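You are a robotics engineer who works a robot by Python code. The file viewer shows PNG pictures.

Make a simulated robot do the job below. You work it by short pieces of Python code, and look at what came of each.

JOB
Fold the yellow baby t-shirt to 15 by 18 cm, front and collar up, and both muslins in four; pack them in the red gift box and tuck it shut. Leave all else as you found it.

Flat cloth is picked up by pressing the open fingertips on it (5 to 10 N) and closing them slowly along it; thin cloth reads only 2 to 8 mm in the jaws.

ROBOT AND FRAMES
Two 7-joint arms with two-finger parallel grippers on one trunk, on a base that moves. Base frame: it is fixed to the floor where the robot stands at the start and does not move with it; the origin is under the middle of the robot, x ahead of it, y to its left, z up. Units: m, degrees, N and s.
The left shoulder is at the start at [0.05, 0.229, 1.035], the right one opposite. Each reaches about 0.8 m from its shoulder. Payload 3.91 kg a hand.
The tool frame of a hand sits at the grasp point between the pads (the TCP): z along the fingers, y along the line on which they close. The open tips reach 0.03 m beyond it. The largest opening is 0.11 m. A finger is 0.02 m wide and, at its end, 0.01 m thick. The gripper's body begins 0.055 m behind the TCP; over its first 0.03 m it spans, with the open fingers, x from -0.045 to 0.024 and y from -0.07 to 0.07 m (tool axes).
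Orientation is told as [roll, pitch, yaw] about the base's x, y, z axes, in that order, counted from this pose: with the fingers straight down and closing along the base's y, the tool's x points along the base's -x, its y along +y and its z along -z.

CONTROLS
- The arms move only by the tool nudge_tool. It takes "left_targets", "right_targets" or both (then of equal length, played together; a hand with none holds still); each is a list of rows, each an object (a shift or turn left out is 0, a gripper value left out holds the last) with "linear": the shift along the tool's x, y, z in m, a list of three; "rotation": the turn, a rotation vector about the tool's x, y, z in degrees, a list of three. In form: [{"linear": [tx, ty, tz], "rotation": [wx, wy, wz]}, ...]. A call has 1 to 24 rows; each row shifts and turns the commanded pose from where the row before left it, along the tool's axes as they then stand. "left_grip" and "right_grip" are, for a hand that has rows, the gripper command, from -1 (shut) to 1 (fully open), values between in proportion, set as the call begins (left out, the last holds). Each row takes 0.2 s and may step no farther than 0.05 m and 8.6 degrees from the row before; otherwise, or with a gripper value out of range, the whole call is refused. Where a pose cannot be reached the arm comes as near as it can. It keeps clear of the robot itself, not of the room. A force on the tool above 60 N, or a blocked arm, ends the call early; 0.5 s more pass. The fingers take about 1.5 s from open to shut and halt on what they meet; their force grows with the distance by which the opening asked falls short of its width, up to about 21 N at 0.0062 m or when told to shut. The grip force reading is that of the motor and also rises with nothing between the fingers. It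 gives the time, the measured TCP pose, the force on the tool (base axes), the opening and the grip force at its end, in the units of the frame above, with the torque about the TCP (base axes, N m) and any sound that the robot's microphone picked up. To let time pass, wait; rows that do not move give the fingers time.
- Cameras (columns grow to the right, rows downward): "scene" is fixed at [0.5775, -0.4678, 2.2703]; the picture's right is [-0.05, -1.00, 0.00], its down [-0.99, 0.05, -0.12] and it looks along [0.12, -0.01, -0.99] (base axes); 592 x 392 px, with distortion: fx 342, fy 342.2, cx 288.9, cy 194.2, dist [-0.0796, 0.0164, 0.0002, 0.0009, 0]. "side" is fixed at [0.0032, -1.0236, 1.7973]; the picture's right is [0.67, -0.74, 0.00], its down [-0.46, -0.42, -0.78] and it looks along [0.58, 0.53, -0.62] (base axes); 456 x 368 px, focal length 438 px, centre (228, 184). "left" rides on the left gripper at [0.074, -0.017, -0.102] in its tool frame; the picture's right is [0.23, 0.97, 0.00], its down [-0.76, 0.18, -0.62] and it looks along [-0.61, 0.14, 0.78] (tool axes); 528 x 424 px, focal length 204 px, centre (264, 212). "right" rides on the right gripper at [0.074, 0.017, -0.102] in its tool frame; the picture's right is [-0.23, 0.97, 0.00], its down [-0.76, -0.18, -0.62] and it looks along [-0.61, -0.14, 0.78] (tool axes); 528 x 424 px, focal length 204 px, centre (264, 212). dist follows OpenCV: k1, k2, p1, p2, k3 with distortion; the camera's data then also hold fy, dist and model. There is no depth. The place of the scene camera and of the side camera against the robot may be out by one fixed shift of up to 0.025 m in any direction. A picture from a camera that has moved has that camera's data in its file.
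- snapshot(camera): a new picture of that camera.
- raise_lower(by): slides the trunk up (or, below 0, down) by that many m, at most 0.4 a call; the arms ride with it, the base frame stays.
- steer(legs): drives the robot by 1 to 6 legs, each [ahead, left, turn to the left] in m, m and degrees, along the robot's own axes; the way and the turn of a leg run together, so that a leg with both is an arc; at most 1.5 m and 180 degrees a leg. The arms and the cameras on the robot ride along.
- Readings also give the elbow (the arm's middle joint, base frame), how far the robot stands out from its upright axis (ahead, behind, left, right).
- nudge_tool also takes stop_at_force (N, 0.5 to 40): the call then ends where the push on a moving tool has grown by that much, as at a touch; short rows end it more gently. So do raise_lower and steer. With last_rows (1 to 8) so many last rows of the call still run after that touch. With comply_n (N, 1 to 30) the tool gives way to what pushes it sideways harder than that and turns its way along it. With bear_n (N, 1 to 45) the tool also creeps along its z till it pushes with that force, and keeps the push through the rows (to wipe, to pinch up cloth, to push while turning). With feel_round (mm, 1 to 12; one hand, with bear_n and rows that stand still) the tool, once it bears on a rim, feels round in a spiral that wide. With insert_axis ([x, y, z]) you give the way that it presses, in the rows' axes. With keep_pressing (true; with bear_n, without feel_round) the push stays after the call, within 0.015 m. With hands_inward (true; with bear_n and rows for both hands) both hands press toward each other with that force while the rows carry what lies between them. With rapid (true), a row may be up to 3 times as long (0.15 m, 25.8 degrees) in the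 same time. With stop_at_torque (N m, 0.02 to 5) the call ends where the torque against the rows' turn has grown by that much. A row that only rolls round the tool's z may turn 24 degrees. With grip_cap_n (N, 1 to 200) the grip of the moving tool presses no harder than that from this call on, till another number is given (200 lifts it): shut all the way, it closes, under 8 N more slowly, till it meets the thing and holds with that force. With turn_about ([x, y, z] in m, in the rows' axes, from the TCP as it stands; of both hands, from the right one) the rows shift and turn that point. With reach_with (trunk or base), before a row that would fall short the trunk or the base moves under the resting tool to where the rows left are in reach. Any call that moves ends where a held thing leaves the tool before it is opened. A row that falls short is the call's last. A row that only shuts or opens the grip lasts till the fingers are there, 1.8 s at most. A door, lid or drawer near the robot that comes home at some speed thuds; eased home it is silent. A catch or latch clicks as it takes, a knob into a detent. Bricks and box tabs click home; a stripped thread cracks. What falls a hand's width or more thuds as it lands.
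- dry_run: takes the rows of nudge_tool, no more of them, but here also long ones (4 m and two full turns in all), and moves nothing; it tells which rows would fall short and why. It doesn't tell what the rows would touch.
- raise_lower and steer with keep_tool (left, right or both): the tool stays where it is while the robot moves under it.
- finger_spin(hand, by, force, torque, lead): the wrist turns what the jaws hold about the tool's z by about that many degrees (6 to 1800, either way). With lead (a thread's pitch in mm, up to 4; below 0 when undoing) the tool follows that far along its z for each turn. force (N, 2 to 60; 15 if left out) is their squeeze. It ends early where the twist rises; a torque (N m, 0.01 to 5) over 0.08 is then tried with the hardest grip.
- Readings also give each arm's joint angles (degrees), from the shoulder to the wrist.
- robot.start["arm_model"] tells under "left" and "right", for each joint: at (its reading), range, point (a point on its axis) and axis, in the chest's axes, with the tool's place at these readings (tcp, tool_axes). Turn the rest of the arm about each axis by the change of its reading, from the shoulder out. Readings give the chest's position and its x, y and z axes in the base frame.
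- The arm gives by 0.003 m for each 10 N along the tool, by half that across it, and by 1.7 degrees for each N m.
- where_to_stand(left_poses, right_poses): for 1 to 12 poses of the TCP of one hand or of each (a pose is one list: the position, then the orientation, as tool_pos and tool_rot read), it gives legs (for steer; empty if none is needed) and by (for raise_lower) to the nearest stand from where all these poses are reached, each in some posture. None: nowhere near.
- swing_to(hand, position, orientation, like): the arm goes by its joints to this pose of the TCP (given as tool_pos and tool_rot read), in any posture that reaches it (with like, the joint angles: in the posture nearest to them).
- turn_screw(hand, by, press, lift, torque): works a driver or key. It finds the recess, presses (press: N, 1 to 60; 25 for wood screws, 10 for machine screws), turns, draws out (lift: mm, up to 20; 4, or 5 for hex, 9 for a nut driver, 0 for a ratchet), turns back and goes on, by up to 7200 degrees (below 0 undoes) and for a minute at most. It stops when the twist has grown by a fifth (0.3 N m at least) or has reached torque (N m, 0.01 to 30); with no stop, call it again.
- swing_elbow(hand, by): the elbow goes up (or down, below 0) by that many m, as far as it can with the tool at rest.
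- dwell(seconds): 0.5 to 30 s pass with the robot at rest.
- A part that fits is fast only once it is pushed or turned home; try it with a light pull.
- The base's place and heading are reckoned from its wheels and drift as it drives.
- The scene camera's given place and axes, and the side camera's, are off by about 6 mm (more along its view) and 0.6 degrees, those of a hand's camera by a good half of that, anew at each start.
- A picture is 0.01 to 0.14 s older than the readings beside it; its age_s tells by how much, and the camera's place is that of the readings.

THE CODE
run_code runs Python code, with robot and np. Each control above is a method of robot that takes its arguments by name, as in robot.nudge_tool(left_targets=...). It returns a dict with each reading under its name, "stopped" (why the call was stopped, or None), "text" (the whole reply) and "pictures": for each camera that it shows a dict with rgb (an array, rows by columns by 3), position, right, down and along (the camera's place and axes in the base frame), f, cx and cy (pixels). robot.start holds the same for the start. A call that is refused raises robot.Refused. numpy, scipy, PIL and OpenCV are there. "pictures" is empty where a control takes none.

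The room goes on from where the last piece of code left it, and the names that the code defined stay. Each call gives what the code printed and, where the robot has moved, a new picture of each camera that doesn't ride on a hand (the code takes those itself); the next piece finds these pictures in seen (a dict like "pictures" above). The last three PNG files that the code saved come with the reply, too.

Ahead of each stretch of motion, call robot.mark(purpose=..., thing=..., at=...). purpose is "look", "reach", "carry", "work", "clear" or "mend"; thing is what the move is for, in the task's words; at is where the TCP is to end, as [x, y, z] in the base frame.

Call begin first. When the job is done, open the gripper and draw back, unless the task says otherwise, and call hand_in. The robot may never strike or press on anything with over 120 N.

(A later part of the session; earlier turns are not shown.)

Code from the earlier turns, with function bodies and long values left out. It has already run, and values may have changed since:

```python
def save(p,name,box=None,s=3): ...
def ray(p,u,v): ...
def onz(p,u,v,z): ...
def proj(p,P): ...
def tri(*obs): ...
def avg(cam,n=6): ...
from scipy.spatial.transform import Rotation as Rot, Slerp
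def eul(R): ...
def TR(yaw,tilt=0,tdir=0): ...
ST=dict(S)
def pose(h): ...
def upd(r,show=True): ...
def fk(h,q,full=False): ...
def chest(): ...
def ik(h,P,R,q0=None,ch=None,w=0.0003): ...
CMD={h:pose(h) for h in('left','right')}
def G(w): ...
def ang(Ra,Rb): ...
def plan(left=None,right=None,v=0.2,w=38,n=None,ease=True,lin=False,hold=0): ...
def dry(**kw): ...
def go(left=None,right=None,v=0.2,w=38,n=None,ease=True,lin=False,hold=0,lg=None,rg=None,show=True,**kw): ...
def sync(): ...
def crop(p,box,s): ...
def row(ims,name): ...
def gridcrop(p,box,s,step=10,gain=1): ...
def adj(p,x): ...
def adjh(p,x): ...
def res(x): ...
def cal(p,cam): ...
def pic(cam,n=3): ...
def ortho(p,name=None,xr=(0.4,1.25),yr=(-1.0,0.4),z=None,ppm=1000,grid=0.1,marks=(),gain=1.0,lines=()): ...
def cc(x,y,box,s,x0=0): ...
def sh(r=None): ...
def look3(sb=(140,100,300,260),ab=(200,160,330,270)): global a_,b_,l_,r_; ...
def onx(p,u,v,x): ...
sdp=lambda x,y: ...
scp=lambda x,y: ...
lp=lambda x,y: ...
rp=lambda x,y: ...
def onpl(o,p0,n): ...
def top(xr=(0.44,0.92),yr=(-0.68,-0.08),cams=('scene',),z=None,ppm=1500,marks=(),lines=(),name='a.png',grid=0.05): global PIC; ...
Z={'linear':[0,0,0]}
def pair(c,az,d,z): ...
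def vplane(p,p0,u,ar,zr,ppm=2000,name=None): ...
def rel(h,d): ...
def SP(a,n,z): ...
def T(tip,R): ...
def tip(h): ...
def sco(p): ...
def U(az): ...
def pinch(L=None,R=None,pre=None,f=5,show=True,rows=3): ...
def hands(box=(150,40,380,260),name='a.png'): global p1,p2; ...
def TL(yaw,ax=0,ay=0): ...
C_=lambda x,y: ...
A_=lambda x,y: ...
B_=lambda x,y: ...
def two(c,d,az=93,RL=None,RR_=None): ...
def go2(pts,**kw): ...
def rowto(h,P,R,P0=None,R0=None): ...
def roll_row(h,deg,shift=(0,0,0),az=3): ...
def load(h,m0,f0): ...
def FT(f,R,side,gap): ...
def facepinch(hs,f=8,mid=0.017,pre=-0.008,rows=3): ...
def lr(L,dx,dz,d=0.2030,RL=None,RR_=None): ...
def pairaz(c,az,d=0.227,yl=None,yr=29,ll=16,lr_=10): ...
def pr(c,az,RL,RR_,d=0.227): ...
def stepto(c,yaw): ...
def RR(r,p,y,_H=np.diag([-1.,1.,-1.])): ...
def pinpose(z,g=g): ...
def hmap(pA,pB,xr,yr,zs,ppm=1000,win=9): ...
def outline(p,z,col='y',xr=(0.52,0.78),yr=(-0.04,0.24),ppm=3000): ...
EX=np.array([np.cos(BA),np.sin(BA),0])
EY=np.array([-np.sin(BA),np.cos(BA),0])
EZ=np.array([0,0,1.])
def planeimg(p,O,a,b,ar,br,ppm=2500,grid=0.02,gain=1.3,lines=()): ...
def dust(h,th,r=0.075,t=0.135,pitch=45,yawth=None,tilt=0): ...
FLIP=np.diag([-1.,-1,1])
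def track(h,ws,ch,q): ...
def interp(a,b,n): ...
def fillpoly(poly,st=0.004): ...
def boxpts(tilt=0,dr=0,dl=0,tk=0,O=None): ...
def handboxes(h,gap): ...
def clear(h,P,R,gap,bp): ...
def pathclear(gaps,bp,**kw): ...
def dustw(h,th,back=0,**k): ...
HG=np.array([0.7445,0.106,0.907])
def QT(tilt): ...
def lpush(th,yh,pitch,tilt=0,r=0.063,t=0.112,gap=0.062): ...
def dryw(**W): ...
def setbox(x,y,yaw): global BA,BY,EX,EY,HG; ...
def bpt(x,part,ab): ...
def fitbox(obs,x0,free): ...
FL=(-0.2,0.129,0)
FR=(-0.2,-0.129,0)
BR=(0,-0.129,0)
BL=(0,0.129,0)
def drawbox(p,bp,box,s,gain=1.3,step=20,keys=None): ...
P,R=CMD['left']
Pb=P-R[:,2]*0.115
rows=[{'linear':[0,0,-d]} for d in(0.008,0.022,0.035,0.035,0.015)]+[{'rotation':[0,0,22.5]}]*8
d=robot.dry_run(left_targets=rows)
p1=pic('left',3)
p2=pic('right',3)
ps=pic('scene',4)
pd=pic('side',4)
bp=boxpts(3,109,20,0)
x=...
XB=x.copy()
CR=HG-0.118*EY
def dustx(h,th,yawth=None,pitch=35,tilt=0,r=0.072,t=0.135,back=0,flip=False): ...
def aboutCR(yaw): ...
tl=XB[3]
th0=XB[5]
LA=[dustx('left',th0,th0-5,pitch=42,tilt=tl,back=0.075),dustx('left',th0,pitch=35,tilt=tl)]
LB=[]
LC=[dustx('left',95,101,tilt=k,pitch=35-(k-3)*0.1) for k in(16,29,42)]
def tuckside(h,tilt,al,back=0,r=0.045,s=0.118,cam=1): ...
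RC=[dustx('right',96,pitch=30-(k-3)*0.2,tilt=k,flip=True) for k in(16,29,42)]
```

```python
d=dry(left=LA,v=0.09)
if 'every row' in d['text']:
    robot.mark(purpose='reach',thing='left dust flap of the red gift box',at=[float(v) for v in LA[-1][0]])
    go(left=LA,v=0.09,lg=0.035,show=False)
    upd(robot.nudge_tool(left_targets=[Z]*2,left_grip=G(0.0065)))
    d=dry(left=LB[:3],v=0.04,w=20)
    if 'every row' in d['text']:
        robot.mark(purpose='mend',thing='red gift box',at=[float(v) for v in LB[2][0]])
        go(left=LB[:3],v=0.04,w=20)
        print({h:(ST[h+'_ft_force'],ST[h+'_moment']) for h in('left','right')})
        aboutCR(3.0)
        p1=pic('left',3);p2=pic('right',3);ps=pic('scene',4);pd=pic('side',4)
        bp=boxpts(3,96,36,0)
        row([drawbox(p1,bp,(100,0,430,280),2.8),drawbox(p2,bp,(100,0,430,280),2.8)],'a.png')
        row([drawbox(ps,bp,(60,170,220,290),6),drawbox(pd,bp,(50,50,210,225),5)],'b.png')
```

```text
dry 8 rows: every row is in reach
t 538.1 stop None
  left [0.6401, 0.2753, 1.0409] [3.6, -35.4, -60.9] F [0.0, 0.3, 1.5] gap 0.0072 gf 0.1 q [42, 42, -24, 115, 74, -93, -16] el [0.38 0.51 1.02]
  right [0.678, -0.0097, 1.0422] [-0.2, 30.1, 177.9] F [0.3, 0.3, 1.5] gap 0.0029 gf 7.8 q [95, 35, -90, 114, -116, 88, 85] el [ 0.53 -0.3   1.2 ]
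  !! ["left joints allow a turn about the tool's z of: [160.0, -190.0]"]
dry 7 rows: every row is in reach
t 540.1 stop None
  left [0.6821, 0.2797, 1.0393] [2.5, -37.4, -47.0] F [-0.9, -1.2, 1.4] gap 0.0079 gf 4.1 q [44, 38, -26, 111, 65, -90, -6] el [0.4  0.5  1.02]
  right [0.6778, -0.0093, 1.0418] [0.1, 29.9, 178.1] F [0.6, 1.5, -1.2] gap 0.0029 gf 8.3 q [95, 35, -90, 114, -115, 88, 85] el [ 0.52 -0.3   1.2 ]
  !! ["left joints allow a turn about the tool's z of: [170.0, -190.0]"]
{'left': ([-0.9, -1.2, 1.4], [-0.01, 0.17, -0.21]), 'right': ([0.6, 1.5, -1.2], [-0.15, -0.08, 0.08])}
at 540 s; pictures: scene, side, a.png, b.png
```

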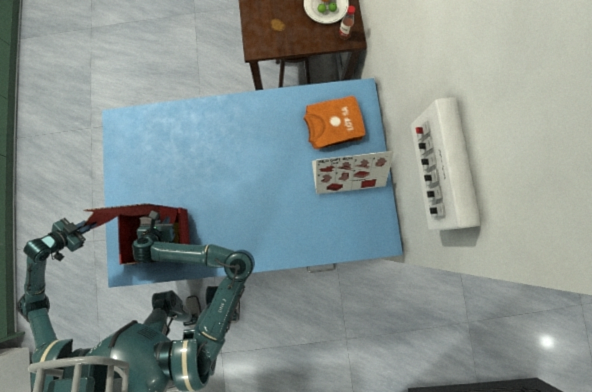

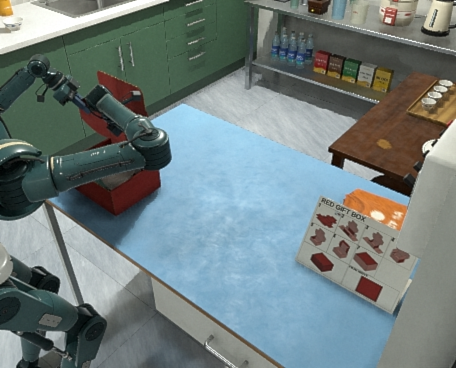

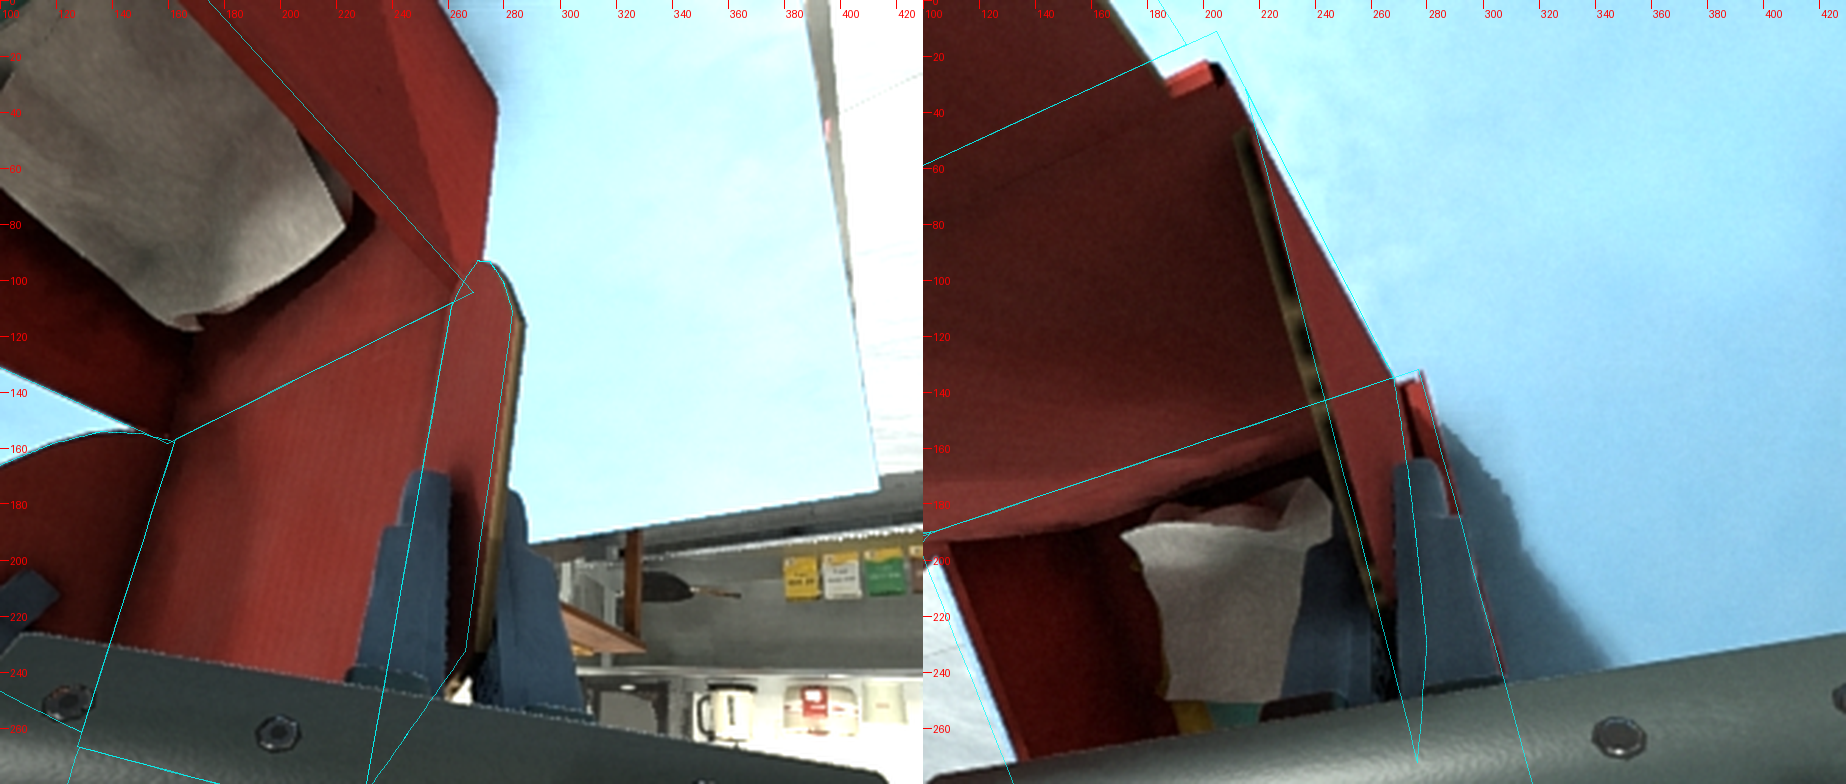

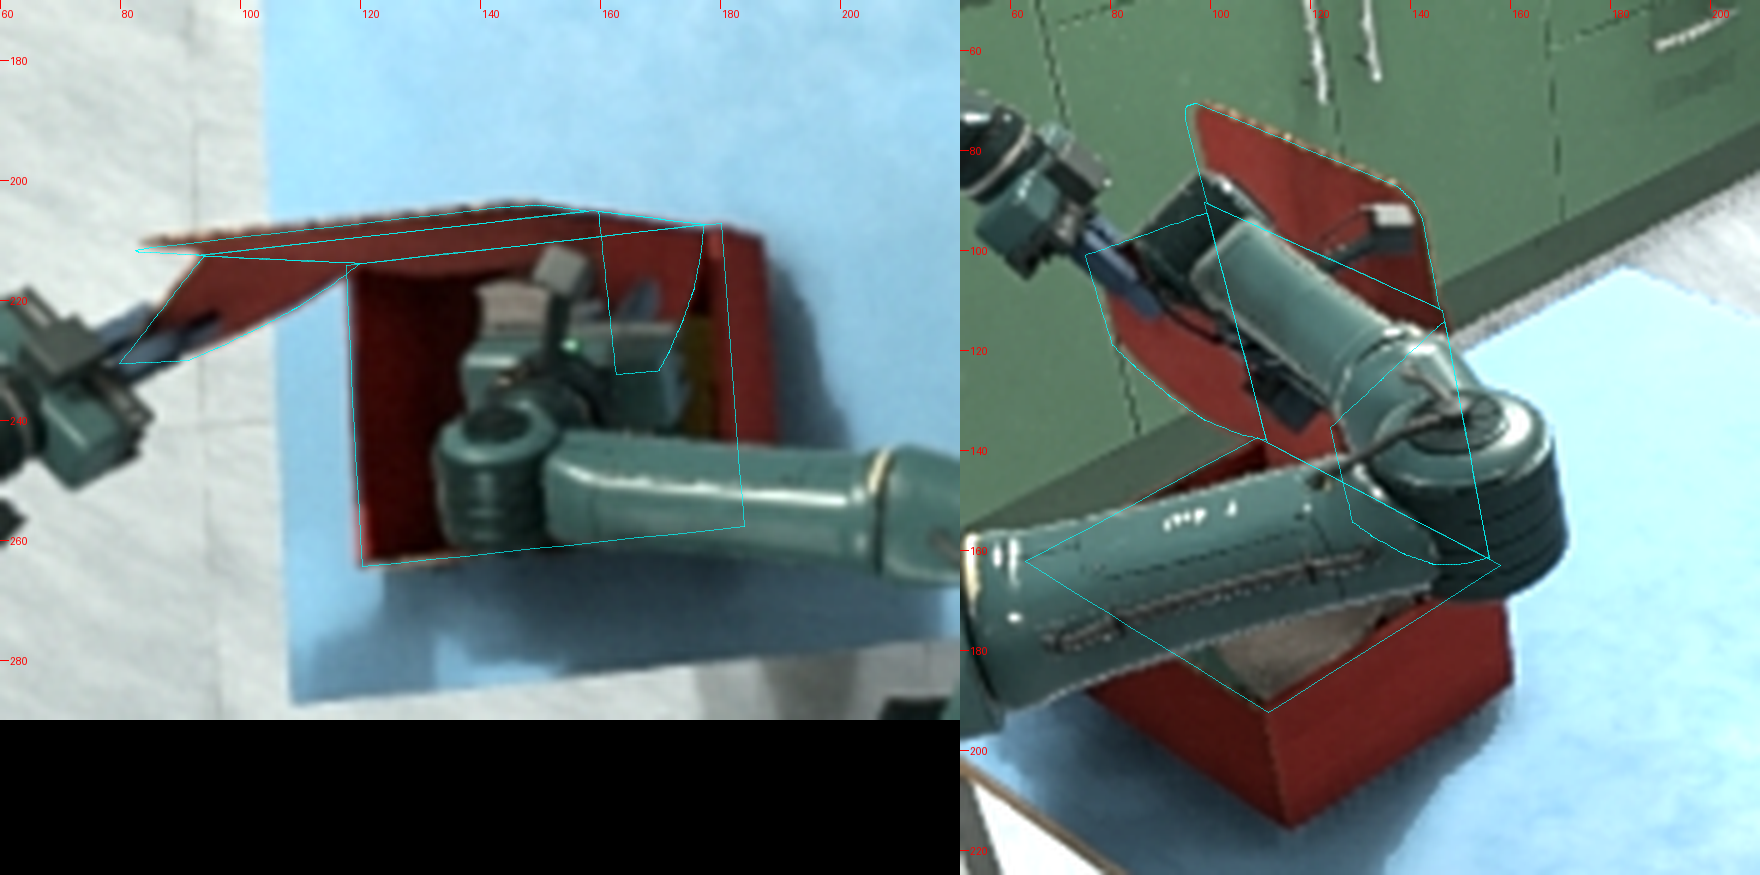

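```python
d=dry(left=LB[3:],v=0.05,w=28)
if 'every row' in d['text']:
    robot.mark(purpose='work',thing='left dust flap of the red gift box',at=[float(v) for v in LB[-1][0]])
    go(left=LB[3:],v=0.05,w=28)
    print({h:(ST[h+'_ft_force'],ST[h+'_moment']) for h in('left','right')})
    aboutCR(2.8)
    p1=pic('left',3);p2=pic('right',3);ps=pic('scene',4);pd=pic('side',4)
    bp=boxpts(3,96,95,0)
    row([drawbox(p1,bp,(100,0,430,280),2.8),drawbox(p2,bp,(100,0,430,280),2.8)],'a.png')
    row([drawbox(ps,bp,(60,170,220,290),6),drawbox(pd,bp,(50,50,210,225),5)],'b.png')
```

```text
dry 12 rows: every row is in reach
t 542.2 stop stopped in row 6 (left hand): the held thing left the tool; the commanded pose is now the measured one
  left [0.6629, 0.2549, 1.0388] [1.5, -38.1, -22.2] F [-1.0, 0.5, 1.4] gap 0.0065 gf 2.4 q [43, 34, -31, 122, 45, -97, 25] el [0.4  0.48 1.  ]
  right [0.6778, -0.0083, 1.0418] [0.1, 29.8, 178.5] F [0.4, 0.7, -1.2] gap 0.0029 gf 7.7 q [95, 35, -90, 114, -115, 88, 85] el [ 0.53 -0.3   1.2 ]
  !! ["left joints allow a turn about the tool's z of: [220.0, -180.0]", 'stopped in row 6 (left hand): the held thing left the tool; the commanded pose is now the measured one']
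{'left': ([-1.0, 0.5, 1.4], [-0.01, -0.05, -0.04]), 'right': ([0.4, 0.7, -1.2], [-0.19, -0.04, 0.02])}
at 542 s; pictures: scene, side, a.png, b.png
```

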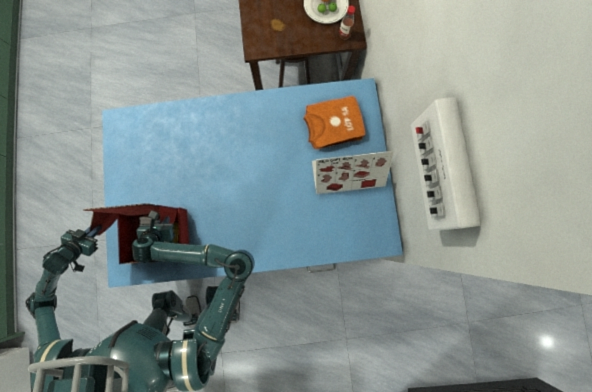

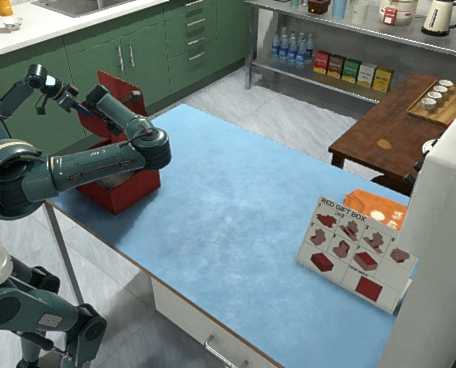

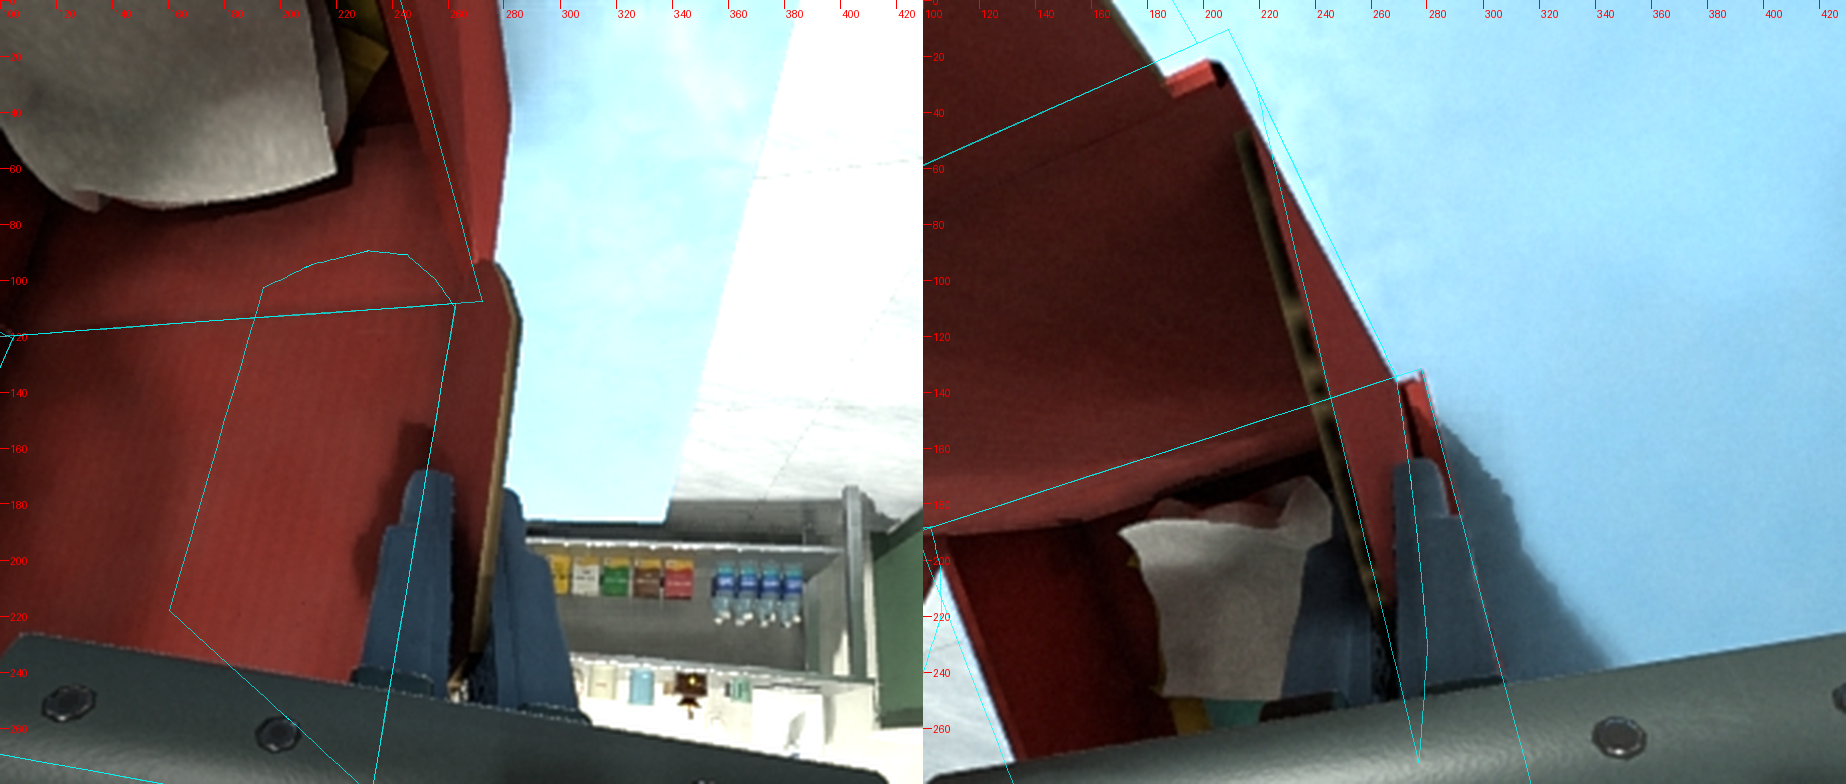

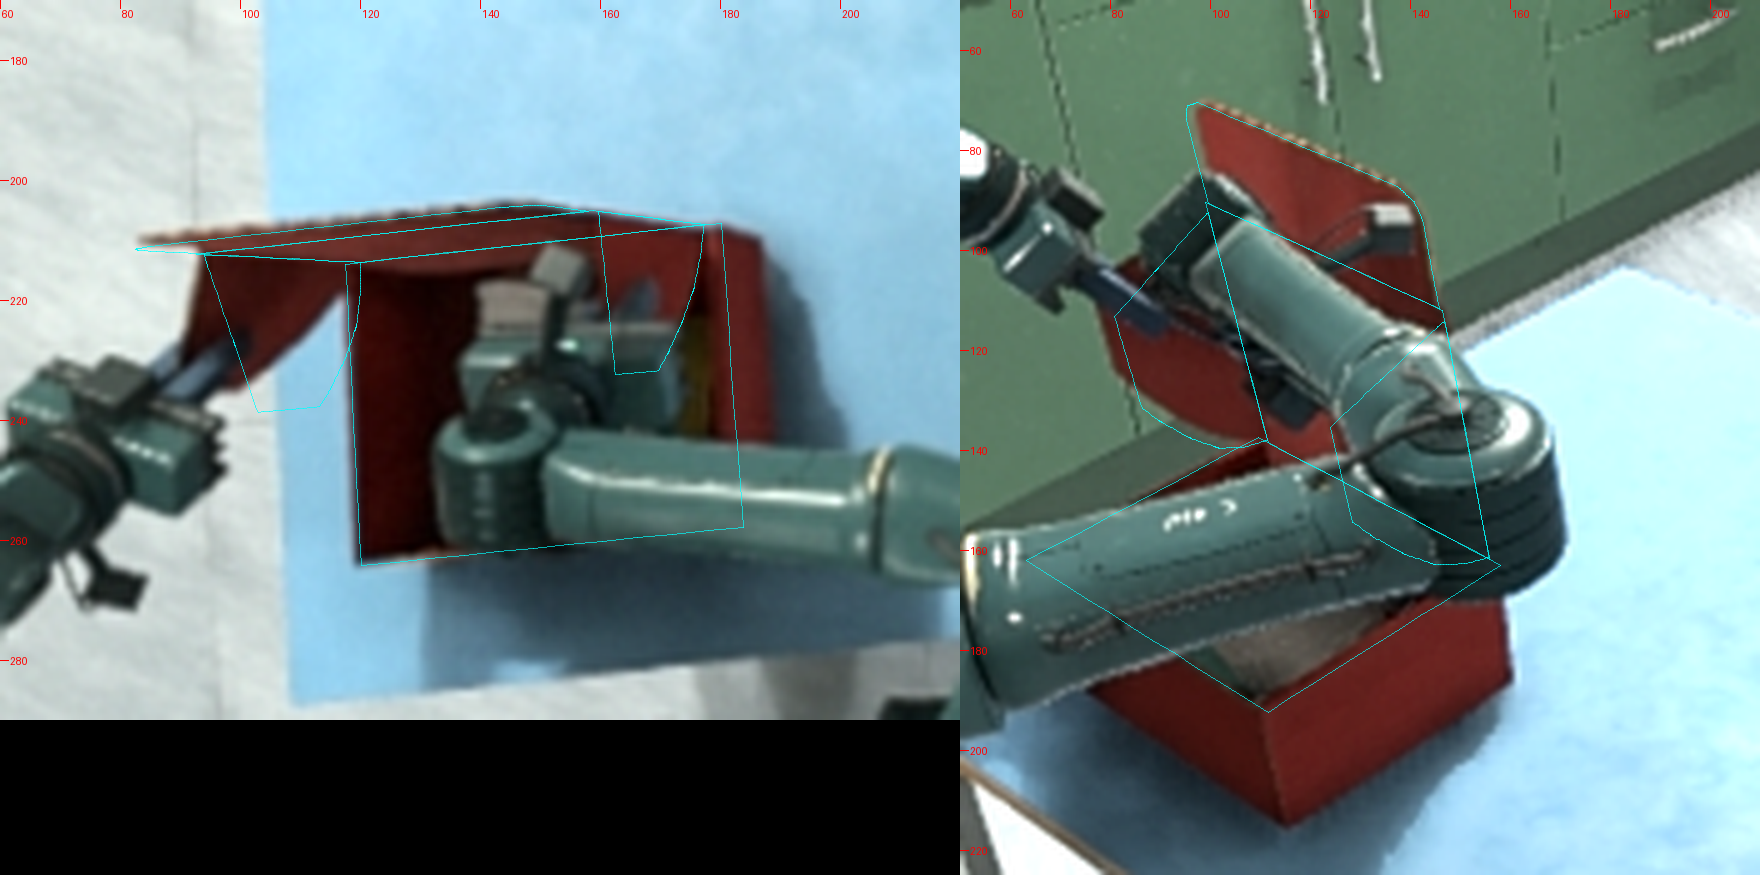

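```python
W=[dustx('left',th,th+5,tilt=3) for th in(70,79,87,95)]
d=dry(left=W,v=0.05,w=28)
if 'every row' in d['text']:
    go(left=W,v=0.05,w=28)
    print({h:(ST[h+'_ft_force'],ST[h+'_moment']) for h in('left','right')})
    p1=pic('left',3);p2=pic('right',3);ps=pic('scene',4);pd=pic('side',4)
    bp=boxpts(3,96,95,0)
    row([drawbox(p1,bp,(100,0,430,280),2.8),drawbox(p2,bp,(100,0,430,280),2.8)],'a.png')
    row([drawbox(ps,bp,(60,170,220,290),6),drawbox(pd,bp,(50,50,210,225),5)],'b.png')
```

```text
dry 8 rows: every row is in reach
t 544.1 stop None
  left [0.656, 0.2134, 1.0378] [-0.4, -38.1, 13.0] F [-2.0, -1.1, 0.2] gap 0.0068 gf 2.4 q [54, 23, -49, 120, 26, -115, 65] el [0.46 0.42 1.02]
  right [0.6777, -0.0081, 1.0418] [0.1, 29.8, 178.5] F [0.8, 0.8, -1.2] gap 0.0029 gf 8.2 q [95, 35, -90, 114, -115, 88, 85] el [ 0.53 -0.3   1.2 ]
  !! ["left joints allow a turn about the tool's z of: [280.0, -100.0]"]
{'left': ([-2.0, -1.1, 0.2], [-0.03, -0.19, -0.12]), 'right': ([0.8, 0.8, -1.2], [-0.22, -0.02, 0.01])}
at 544 s; pictures: scene, side, a.png, b.png
```

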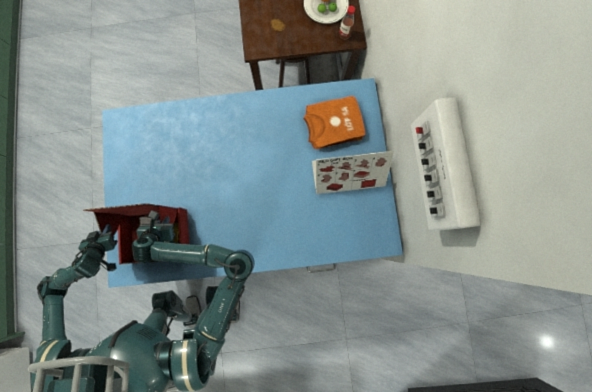

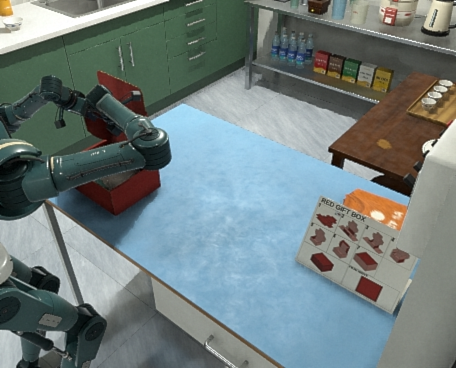

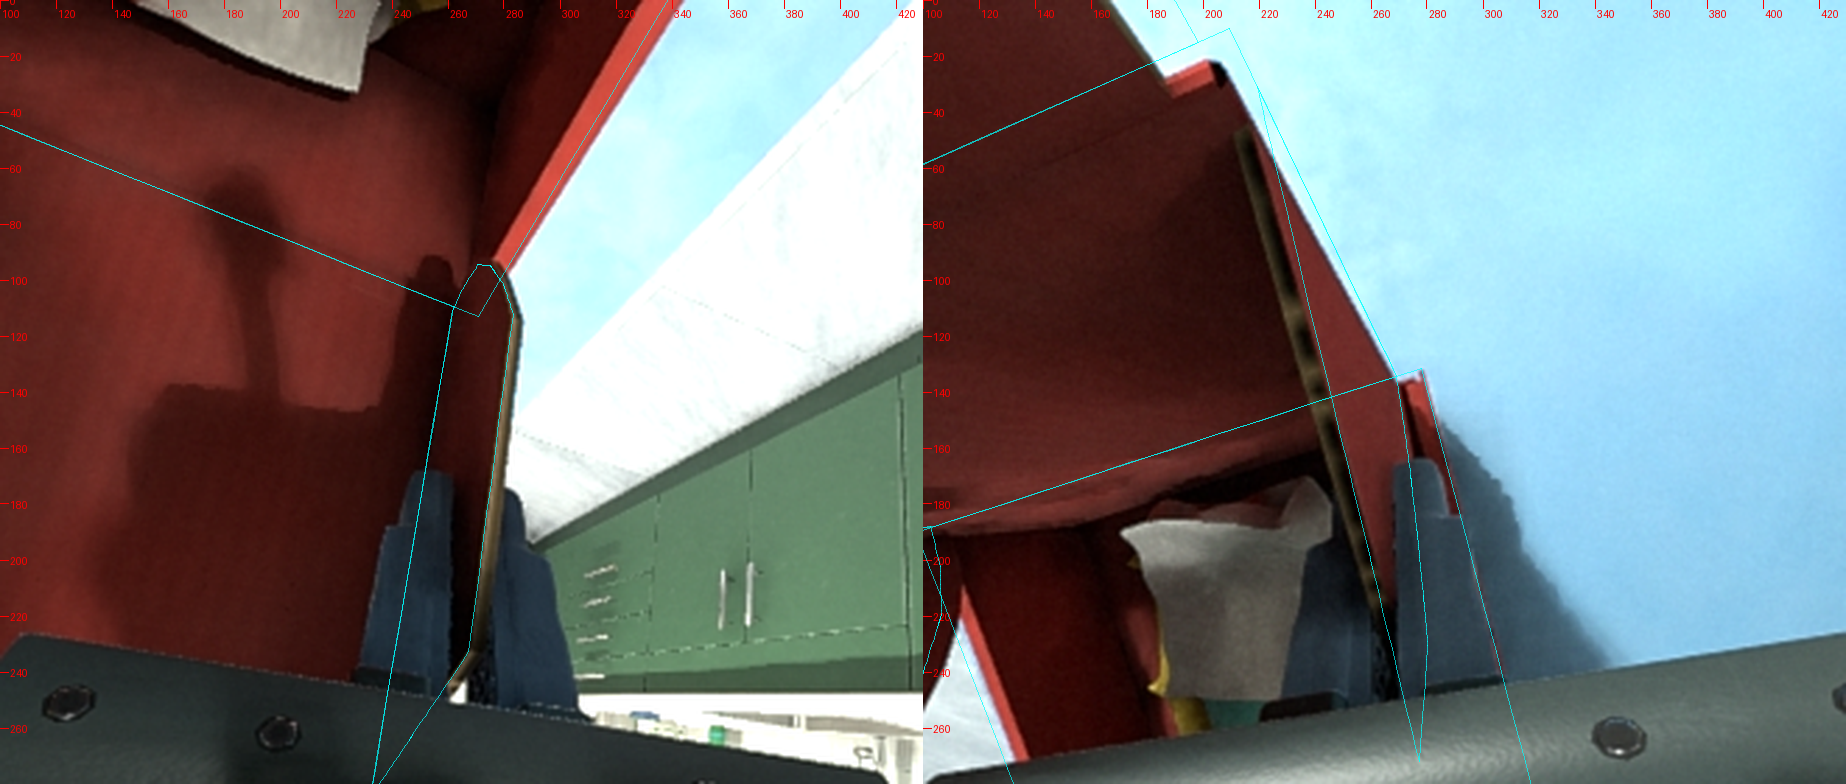

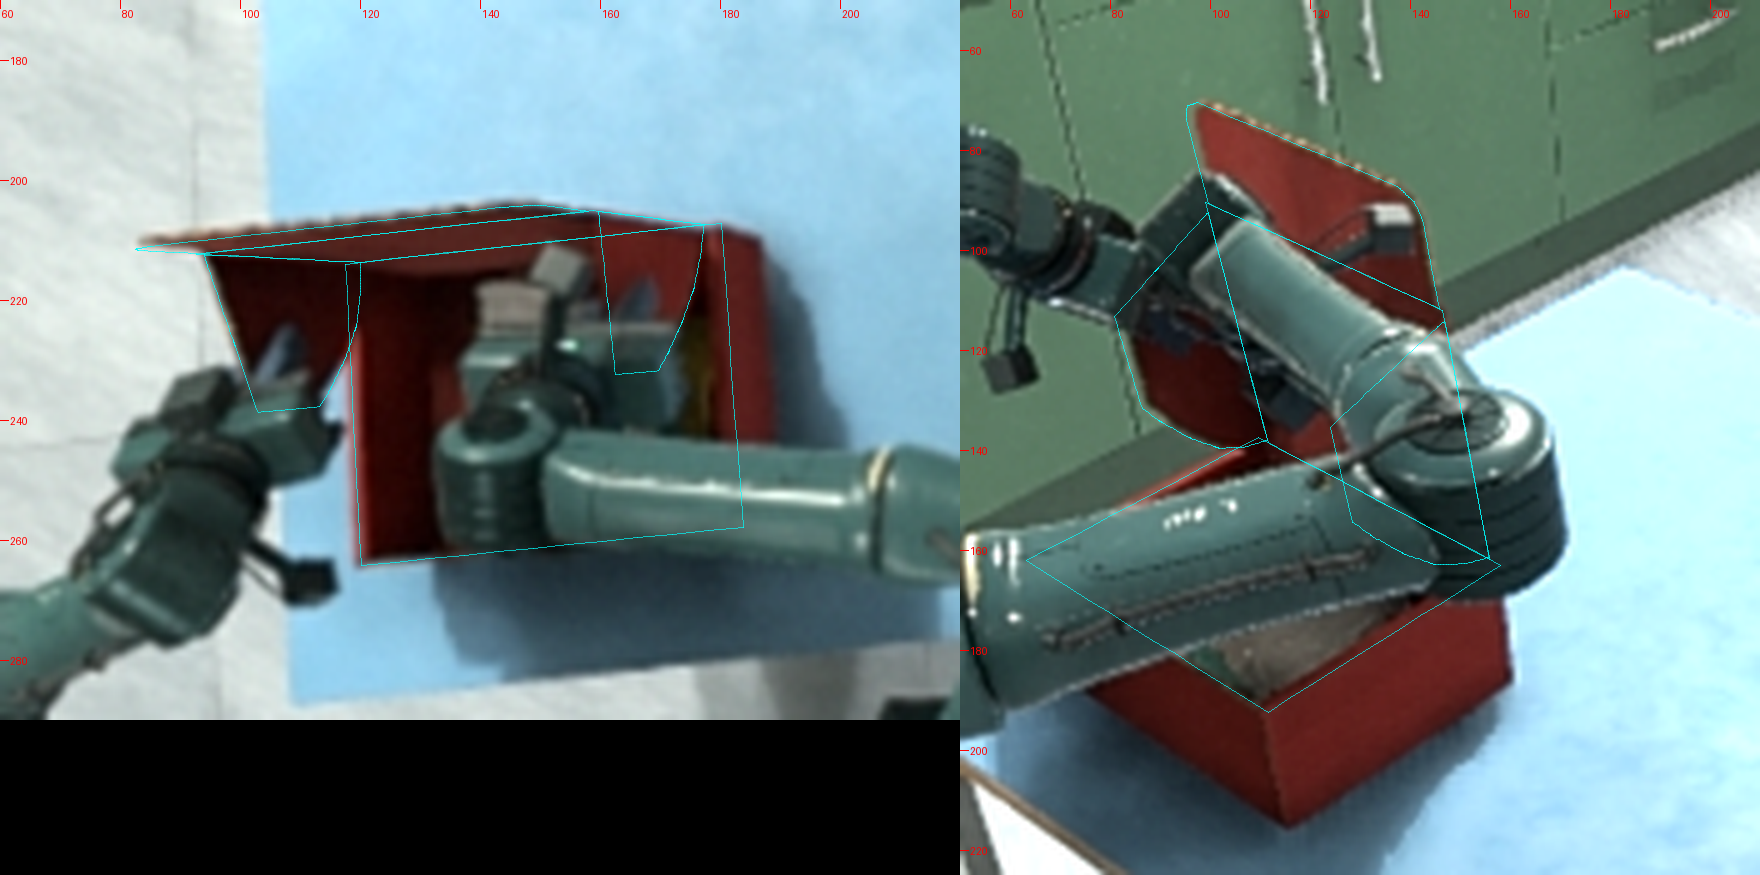

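```python
def aboutH(h,da,kr=1.0,ds=0,base=None):
    P,R=CMD[h] if base is None else base
    return (HG+QT(da)@(P-HG)+ds*EY,QT(da*kr)@R)
wl=[aboutH('left',a,0.9,-0.002) for a in(5,12,20,27)];wr=[aboutH('right',a) for a in(5,12,20,27)]
print(clear('left',*wl[-1],0.007,boxpts(30,95,95)),clear('right',*wr[-1],0.003,boxpts(30,95,95)))
d=dry(left=wl,right=wr,v=0.04,w=15)
if 'every row' in d['text']:
    robot.mark(purpose='work',thing='lid of the red gift box',at=[float(v) for v in wr[-1][0]])
    go(left=wl,right=wr,v=0.04,w=15)
    print({h:(ST[h+'_ft_force'],ST[h+'_moment']) for h in('left','right')})
    p1=pic('left',3);p2=pic('right',3);ps=pic('scene',4);pd=pic('side',4)
    bp=boxpts(30,95,95,0)
    row([drawbox(p1,bp,(100,0,430,280),2.8),drawbox(p2,bp,(100,0,430,280),2.8)],'a.png')
    row([drawbox(ps,bp,(60,170,220,290),6),drawbox(pd,bp,(30,50,190,225),5)],'b.png')
```

```text
{'lid': (0.045, 'f-'), 'dr': (0.142, 'body'), 'dl': (0.0, 'F+'), 'tk': (0.052, 'body'), 'wall': (0.052, 'cam')} {'lid': (0.037, 'f-'), 'dr': (0.001, 'f+'), 'dl': (0.149, 'body'), 'tk': (0.007, 'cam'), 'wall': (0.064, 'f+')}
dry 11 rows: every row is in reach
t 544.9 stop stopped in row 3 (left hand): the held thing left the tool; the commanded pose is now the measured one
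  left [0.6459, 0.2108, 1.0307] [-1.8, -42.1, 13.8] F [-2.1, 0.1, 0.6] gap 0.0061 gf 1.3 q [55, 27, -54, 124, 25, -112, 70] el [0.45 0.44 1.03]
  right [0.6672, -0.0096, 1.036] [-0.3, 34.5, 178.5] F [0.8, 0.2, -1.4] gap 0.0029 gf 7.7 q [94, 36, -92, 119, -121, 88, 89] el [ 0.52 -0.31  1.2 ]
  !! ["left joints allow a turn about the tool's z of: [300.0, -110.0]", "right joints allow a turn about the tool's z of: [110.0, -280.0]", 'stopped in row 3 (left hand): the held thing left the tool; the commanded pose is now the measured one']
{'left': ([-2.1, 0.1, 0.6], [0.04, -0.16, -0.01]), 'right': ([0.8, 0.2, -1.4], [-0.22, -0.03, -0.04])}
at 545 s; pictures: scene, side, a.png, b.png
```

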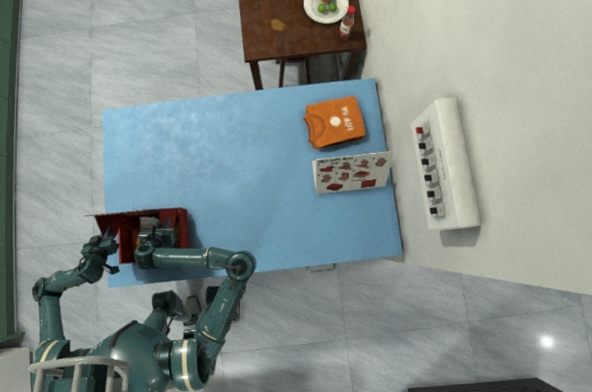

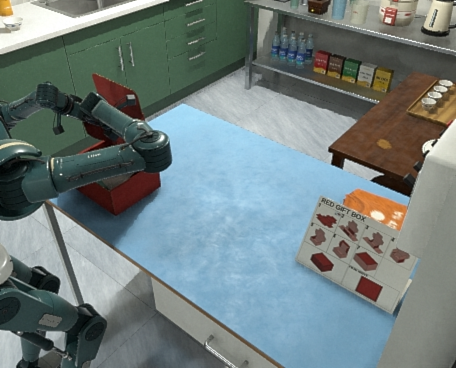

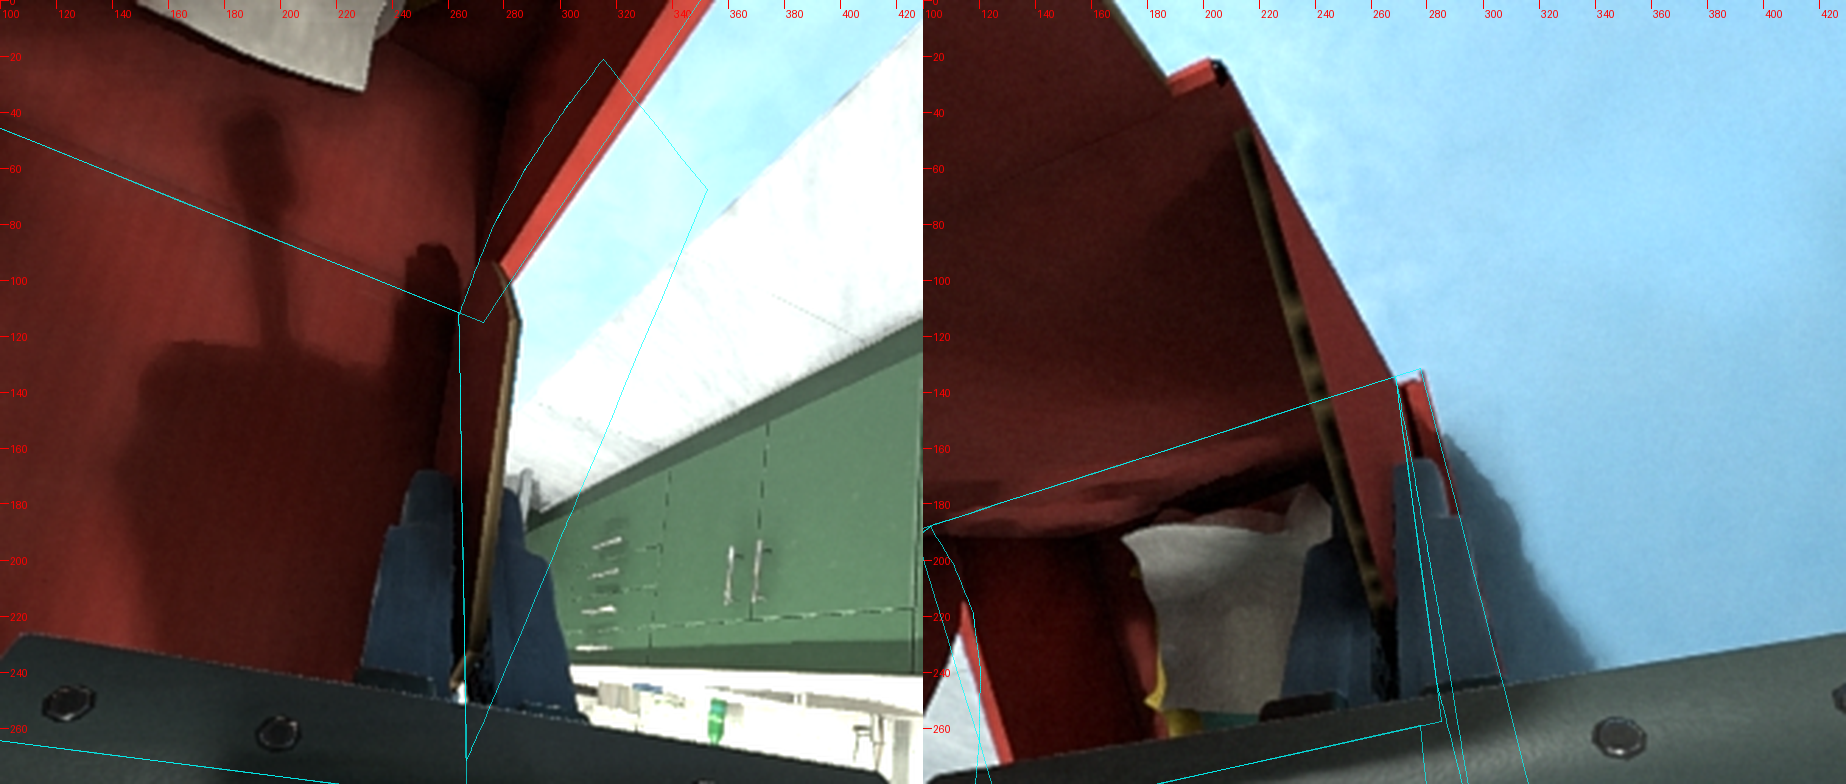

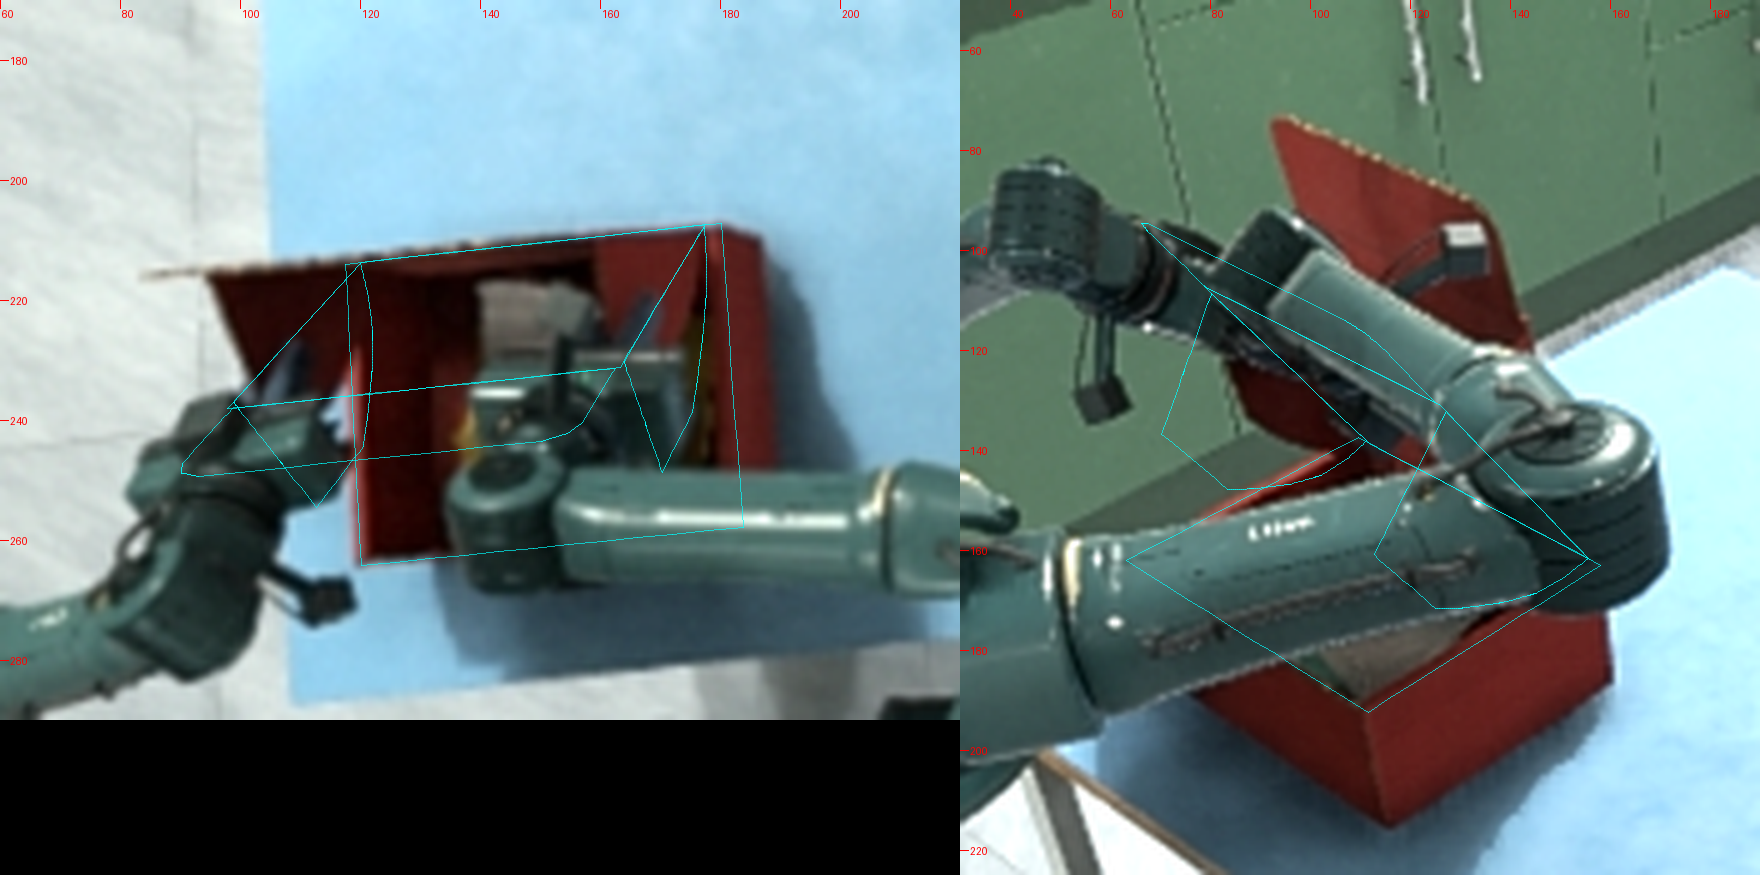

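```python
P,R=CMD['left'];Rn=Rot.from_rotvec((QT(8)@EZ)*np.radians(-4)).as_matrix()@R
go(left=[(P,Rn)],n=1,hold=1,lg=0,grip_cap_n=8)
wl=[aboutH('left',a) for a in(7,15,22.3)];wr=[aboutH('right',a) for a in(7,15,22.3)]
print(clear('left',*wl[-1],0.003,boxpts(30,95,95)))
d=dry(left=wl,right=wr,v=0.04,w=15)
if 'every row' in d['text']:
    go(left=wl,right=wr,v=0.04,w=15)
    print({h:(ST[h+'_ft_force'],ST[h+'_moment']) for h in('left','right')})
    p1=pic('left',3);p2=pic('right',3);ps=pic('scene',4);pd=pic('side',4)
    bp=boxpts(30,95,95,0)
    row([drawbox(p1,bp,(100,0,430,280),2.8),drawbox(p2,bp,(100,0,430,280),2.8)],'a.png')
    row([drawbox(ps,bp,(60,170,220,290),6),drawbox(pd,bp,(30,50,190,225),5)],'b.png')
```

```text
t 545.4 stop None
  left [0.6455, 0.2115, 1.031] [-1.6, -42.1, 9.7] F [-1.8, 0.8, 0.7] gap 0.0029 gf 13.9 q [54, 28, -54, 125, 26, -109, 67] el [0.45 0.45 1.02]
  right [0.6671, -0.0098, 1.0361] [-0.1, 34.4, 178.6] F [0.5, -0.2, -0.9] gap 0.0029 gf 8.5 q [94, 36, -92, 119, -121, 88, 89] el [ 0.52 -0.31  1.2 ]
  !! ["left joints allow a turn about the tool's z of: [300.0, -120.0]"]
{'lid': (0.046, 'f-'), 'dr': (0.147, 'body'), 'dl': (0.0, 'f+'), 'tk': (0.059, 'body'), 'wall': (0.05, 'cam')}
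dry 9 rows: every row is in reach
t 547.9 stop None
  left [0.6057, 0.2094, 0.9882] [-7.2, -64.4, 14.0] F [-2.6, 0.0, 2.8] gap 0.0029 gf 8.8 q [42, 36, -71, 136, -11, -98, 78] el [0.39 0.48 0.99]
  right [0.6245, -0.0117, 0.9974] [-2.9, 56.8, 176.4] F [1.7, 0.2, 0.1] gap 0.0029 gf 7.9 q [86, 35, -105, 135, -159, 97, 109] el [ 0.53 -0.3   1.16]
  !! ["left joints allow a turn about the tool's z of: [330.0, -140.0]", "right joints allow a turn about the tool's z of: [70.0, -320.0]"]
{'left': ([-2.6, 0.0, 2.8], [-0.05, -0.23, 0.04]), 'right': ([1.7, 0.2, 0.1], [-0.06, -0.39, -0.14])}
at 548 s; pictures: scene, side, a.png, b.png
```

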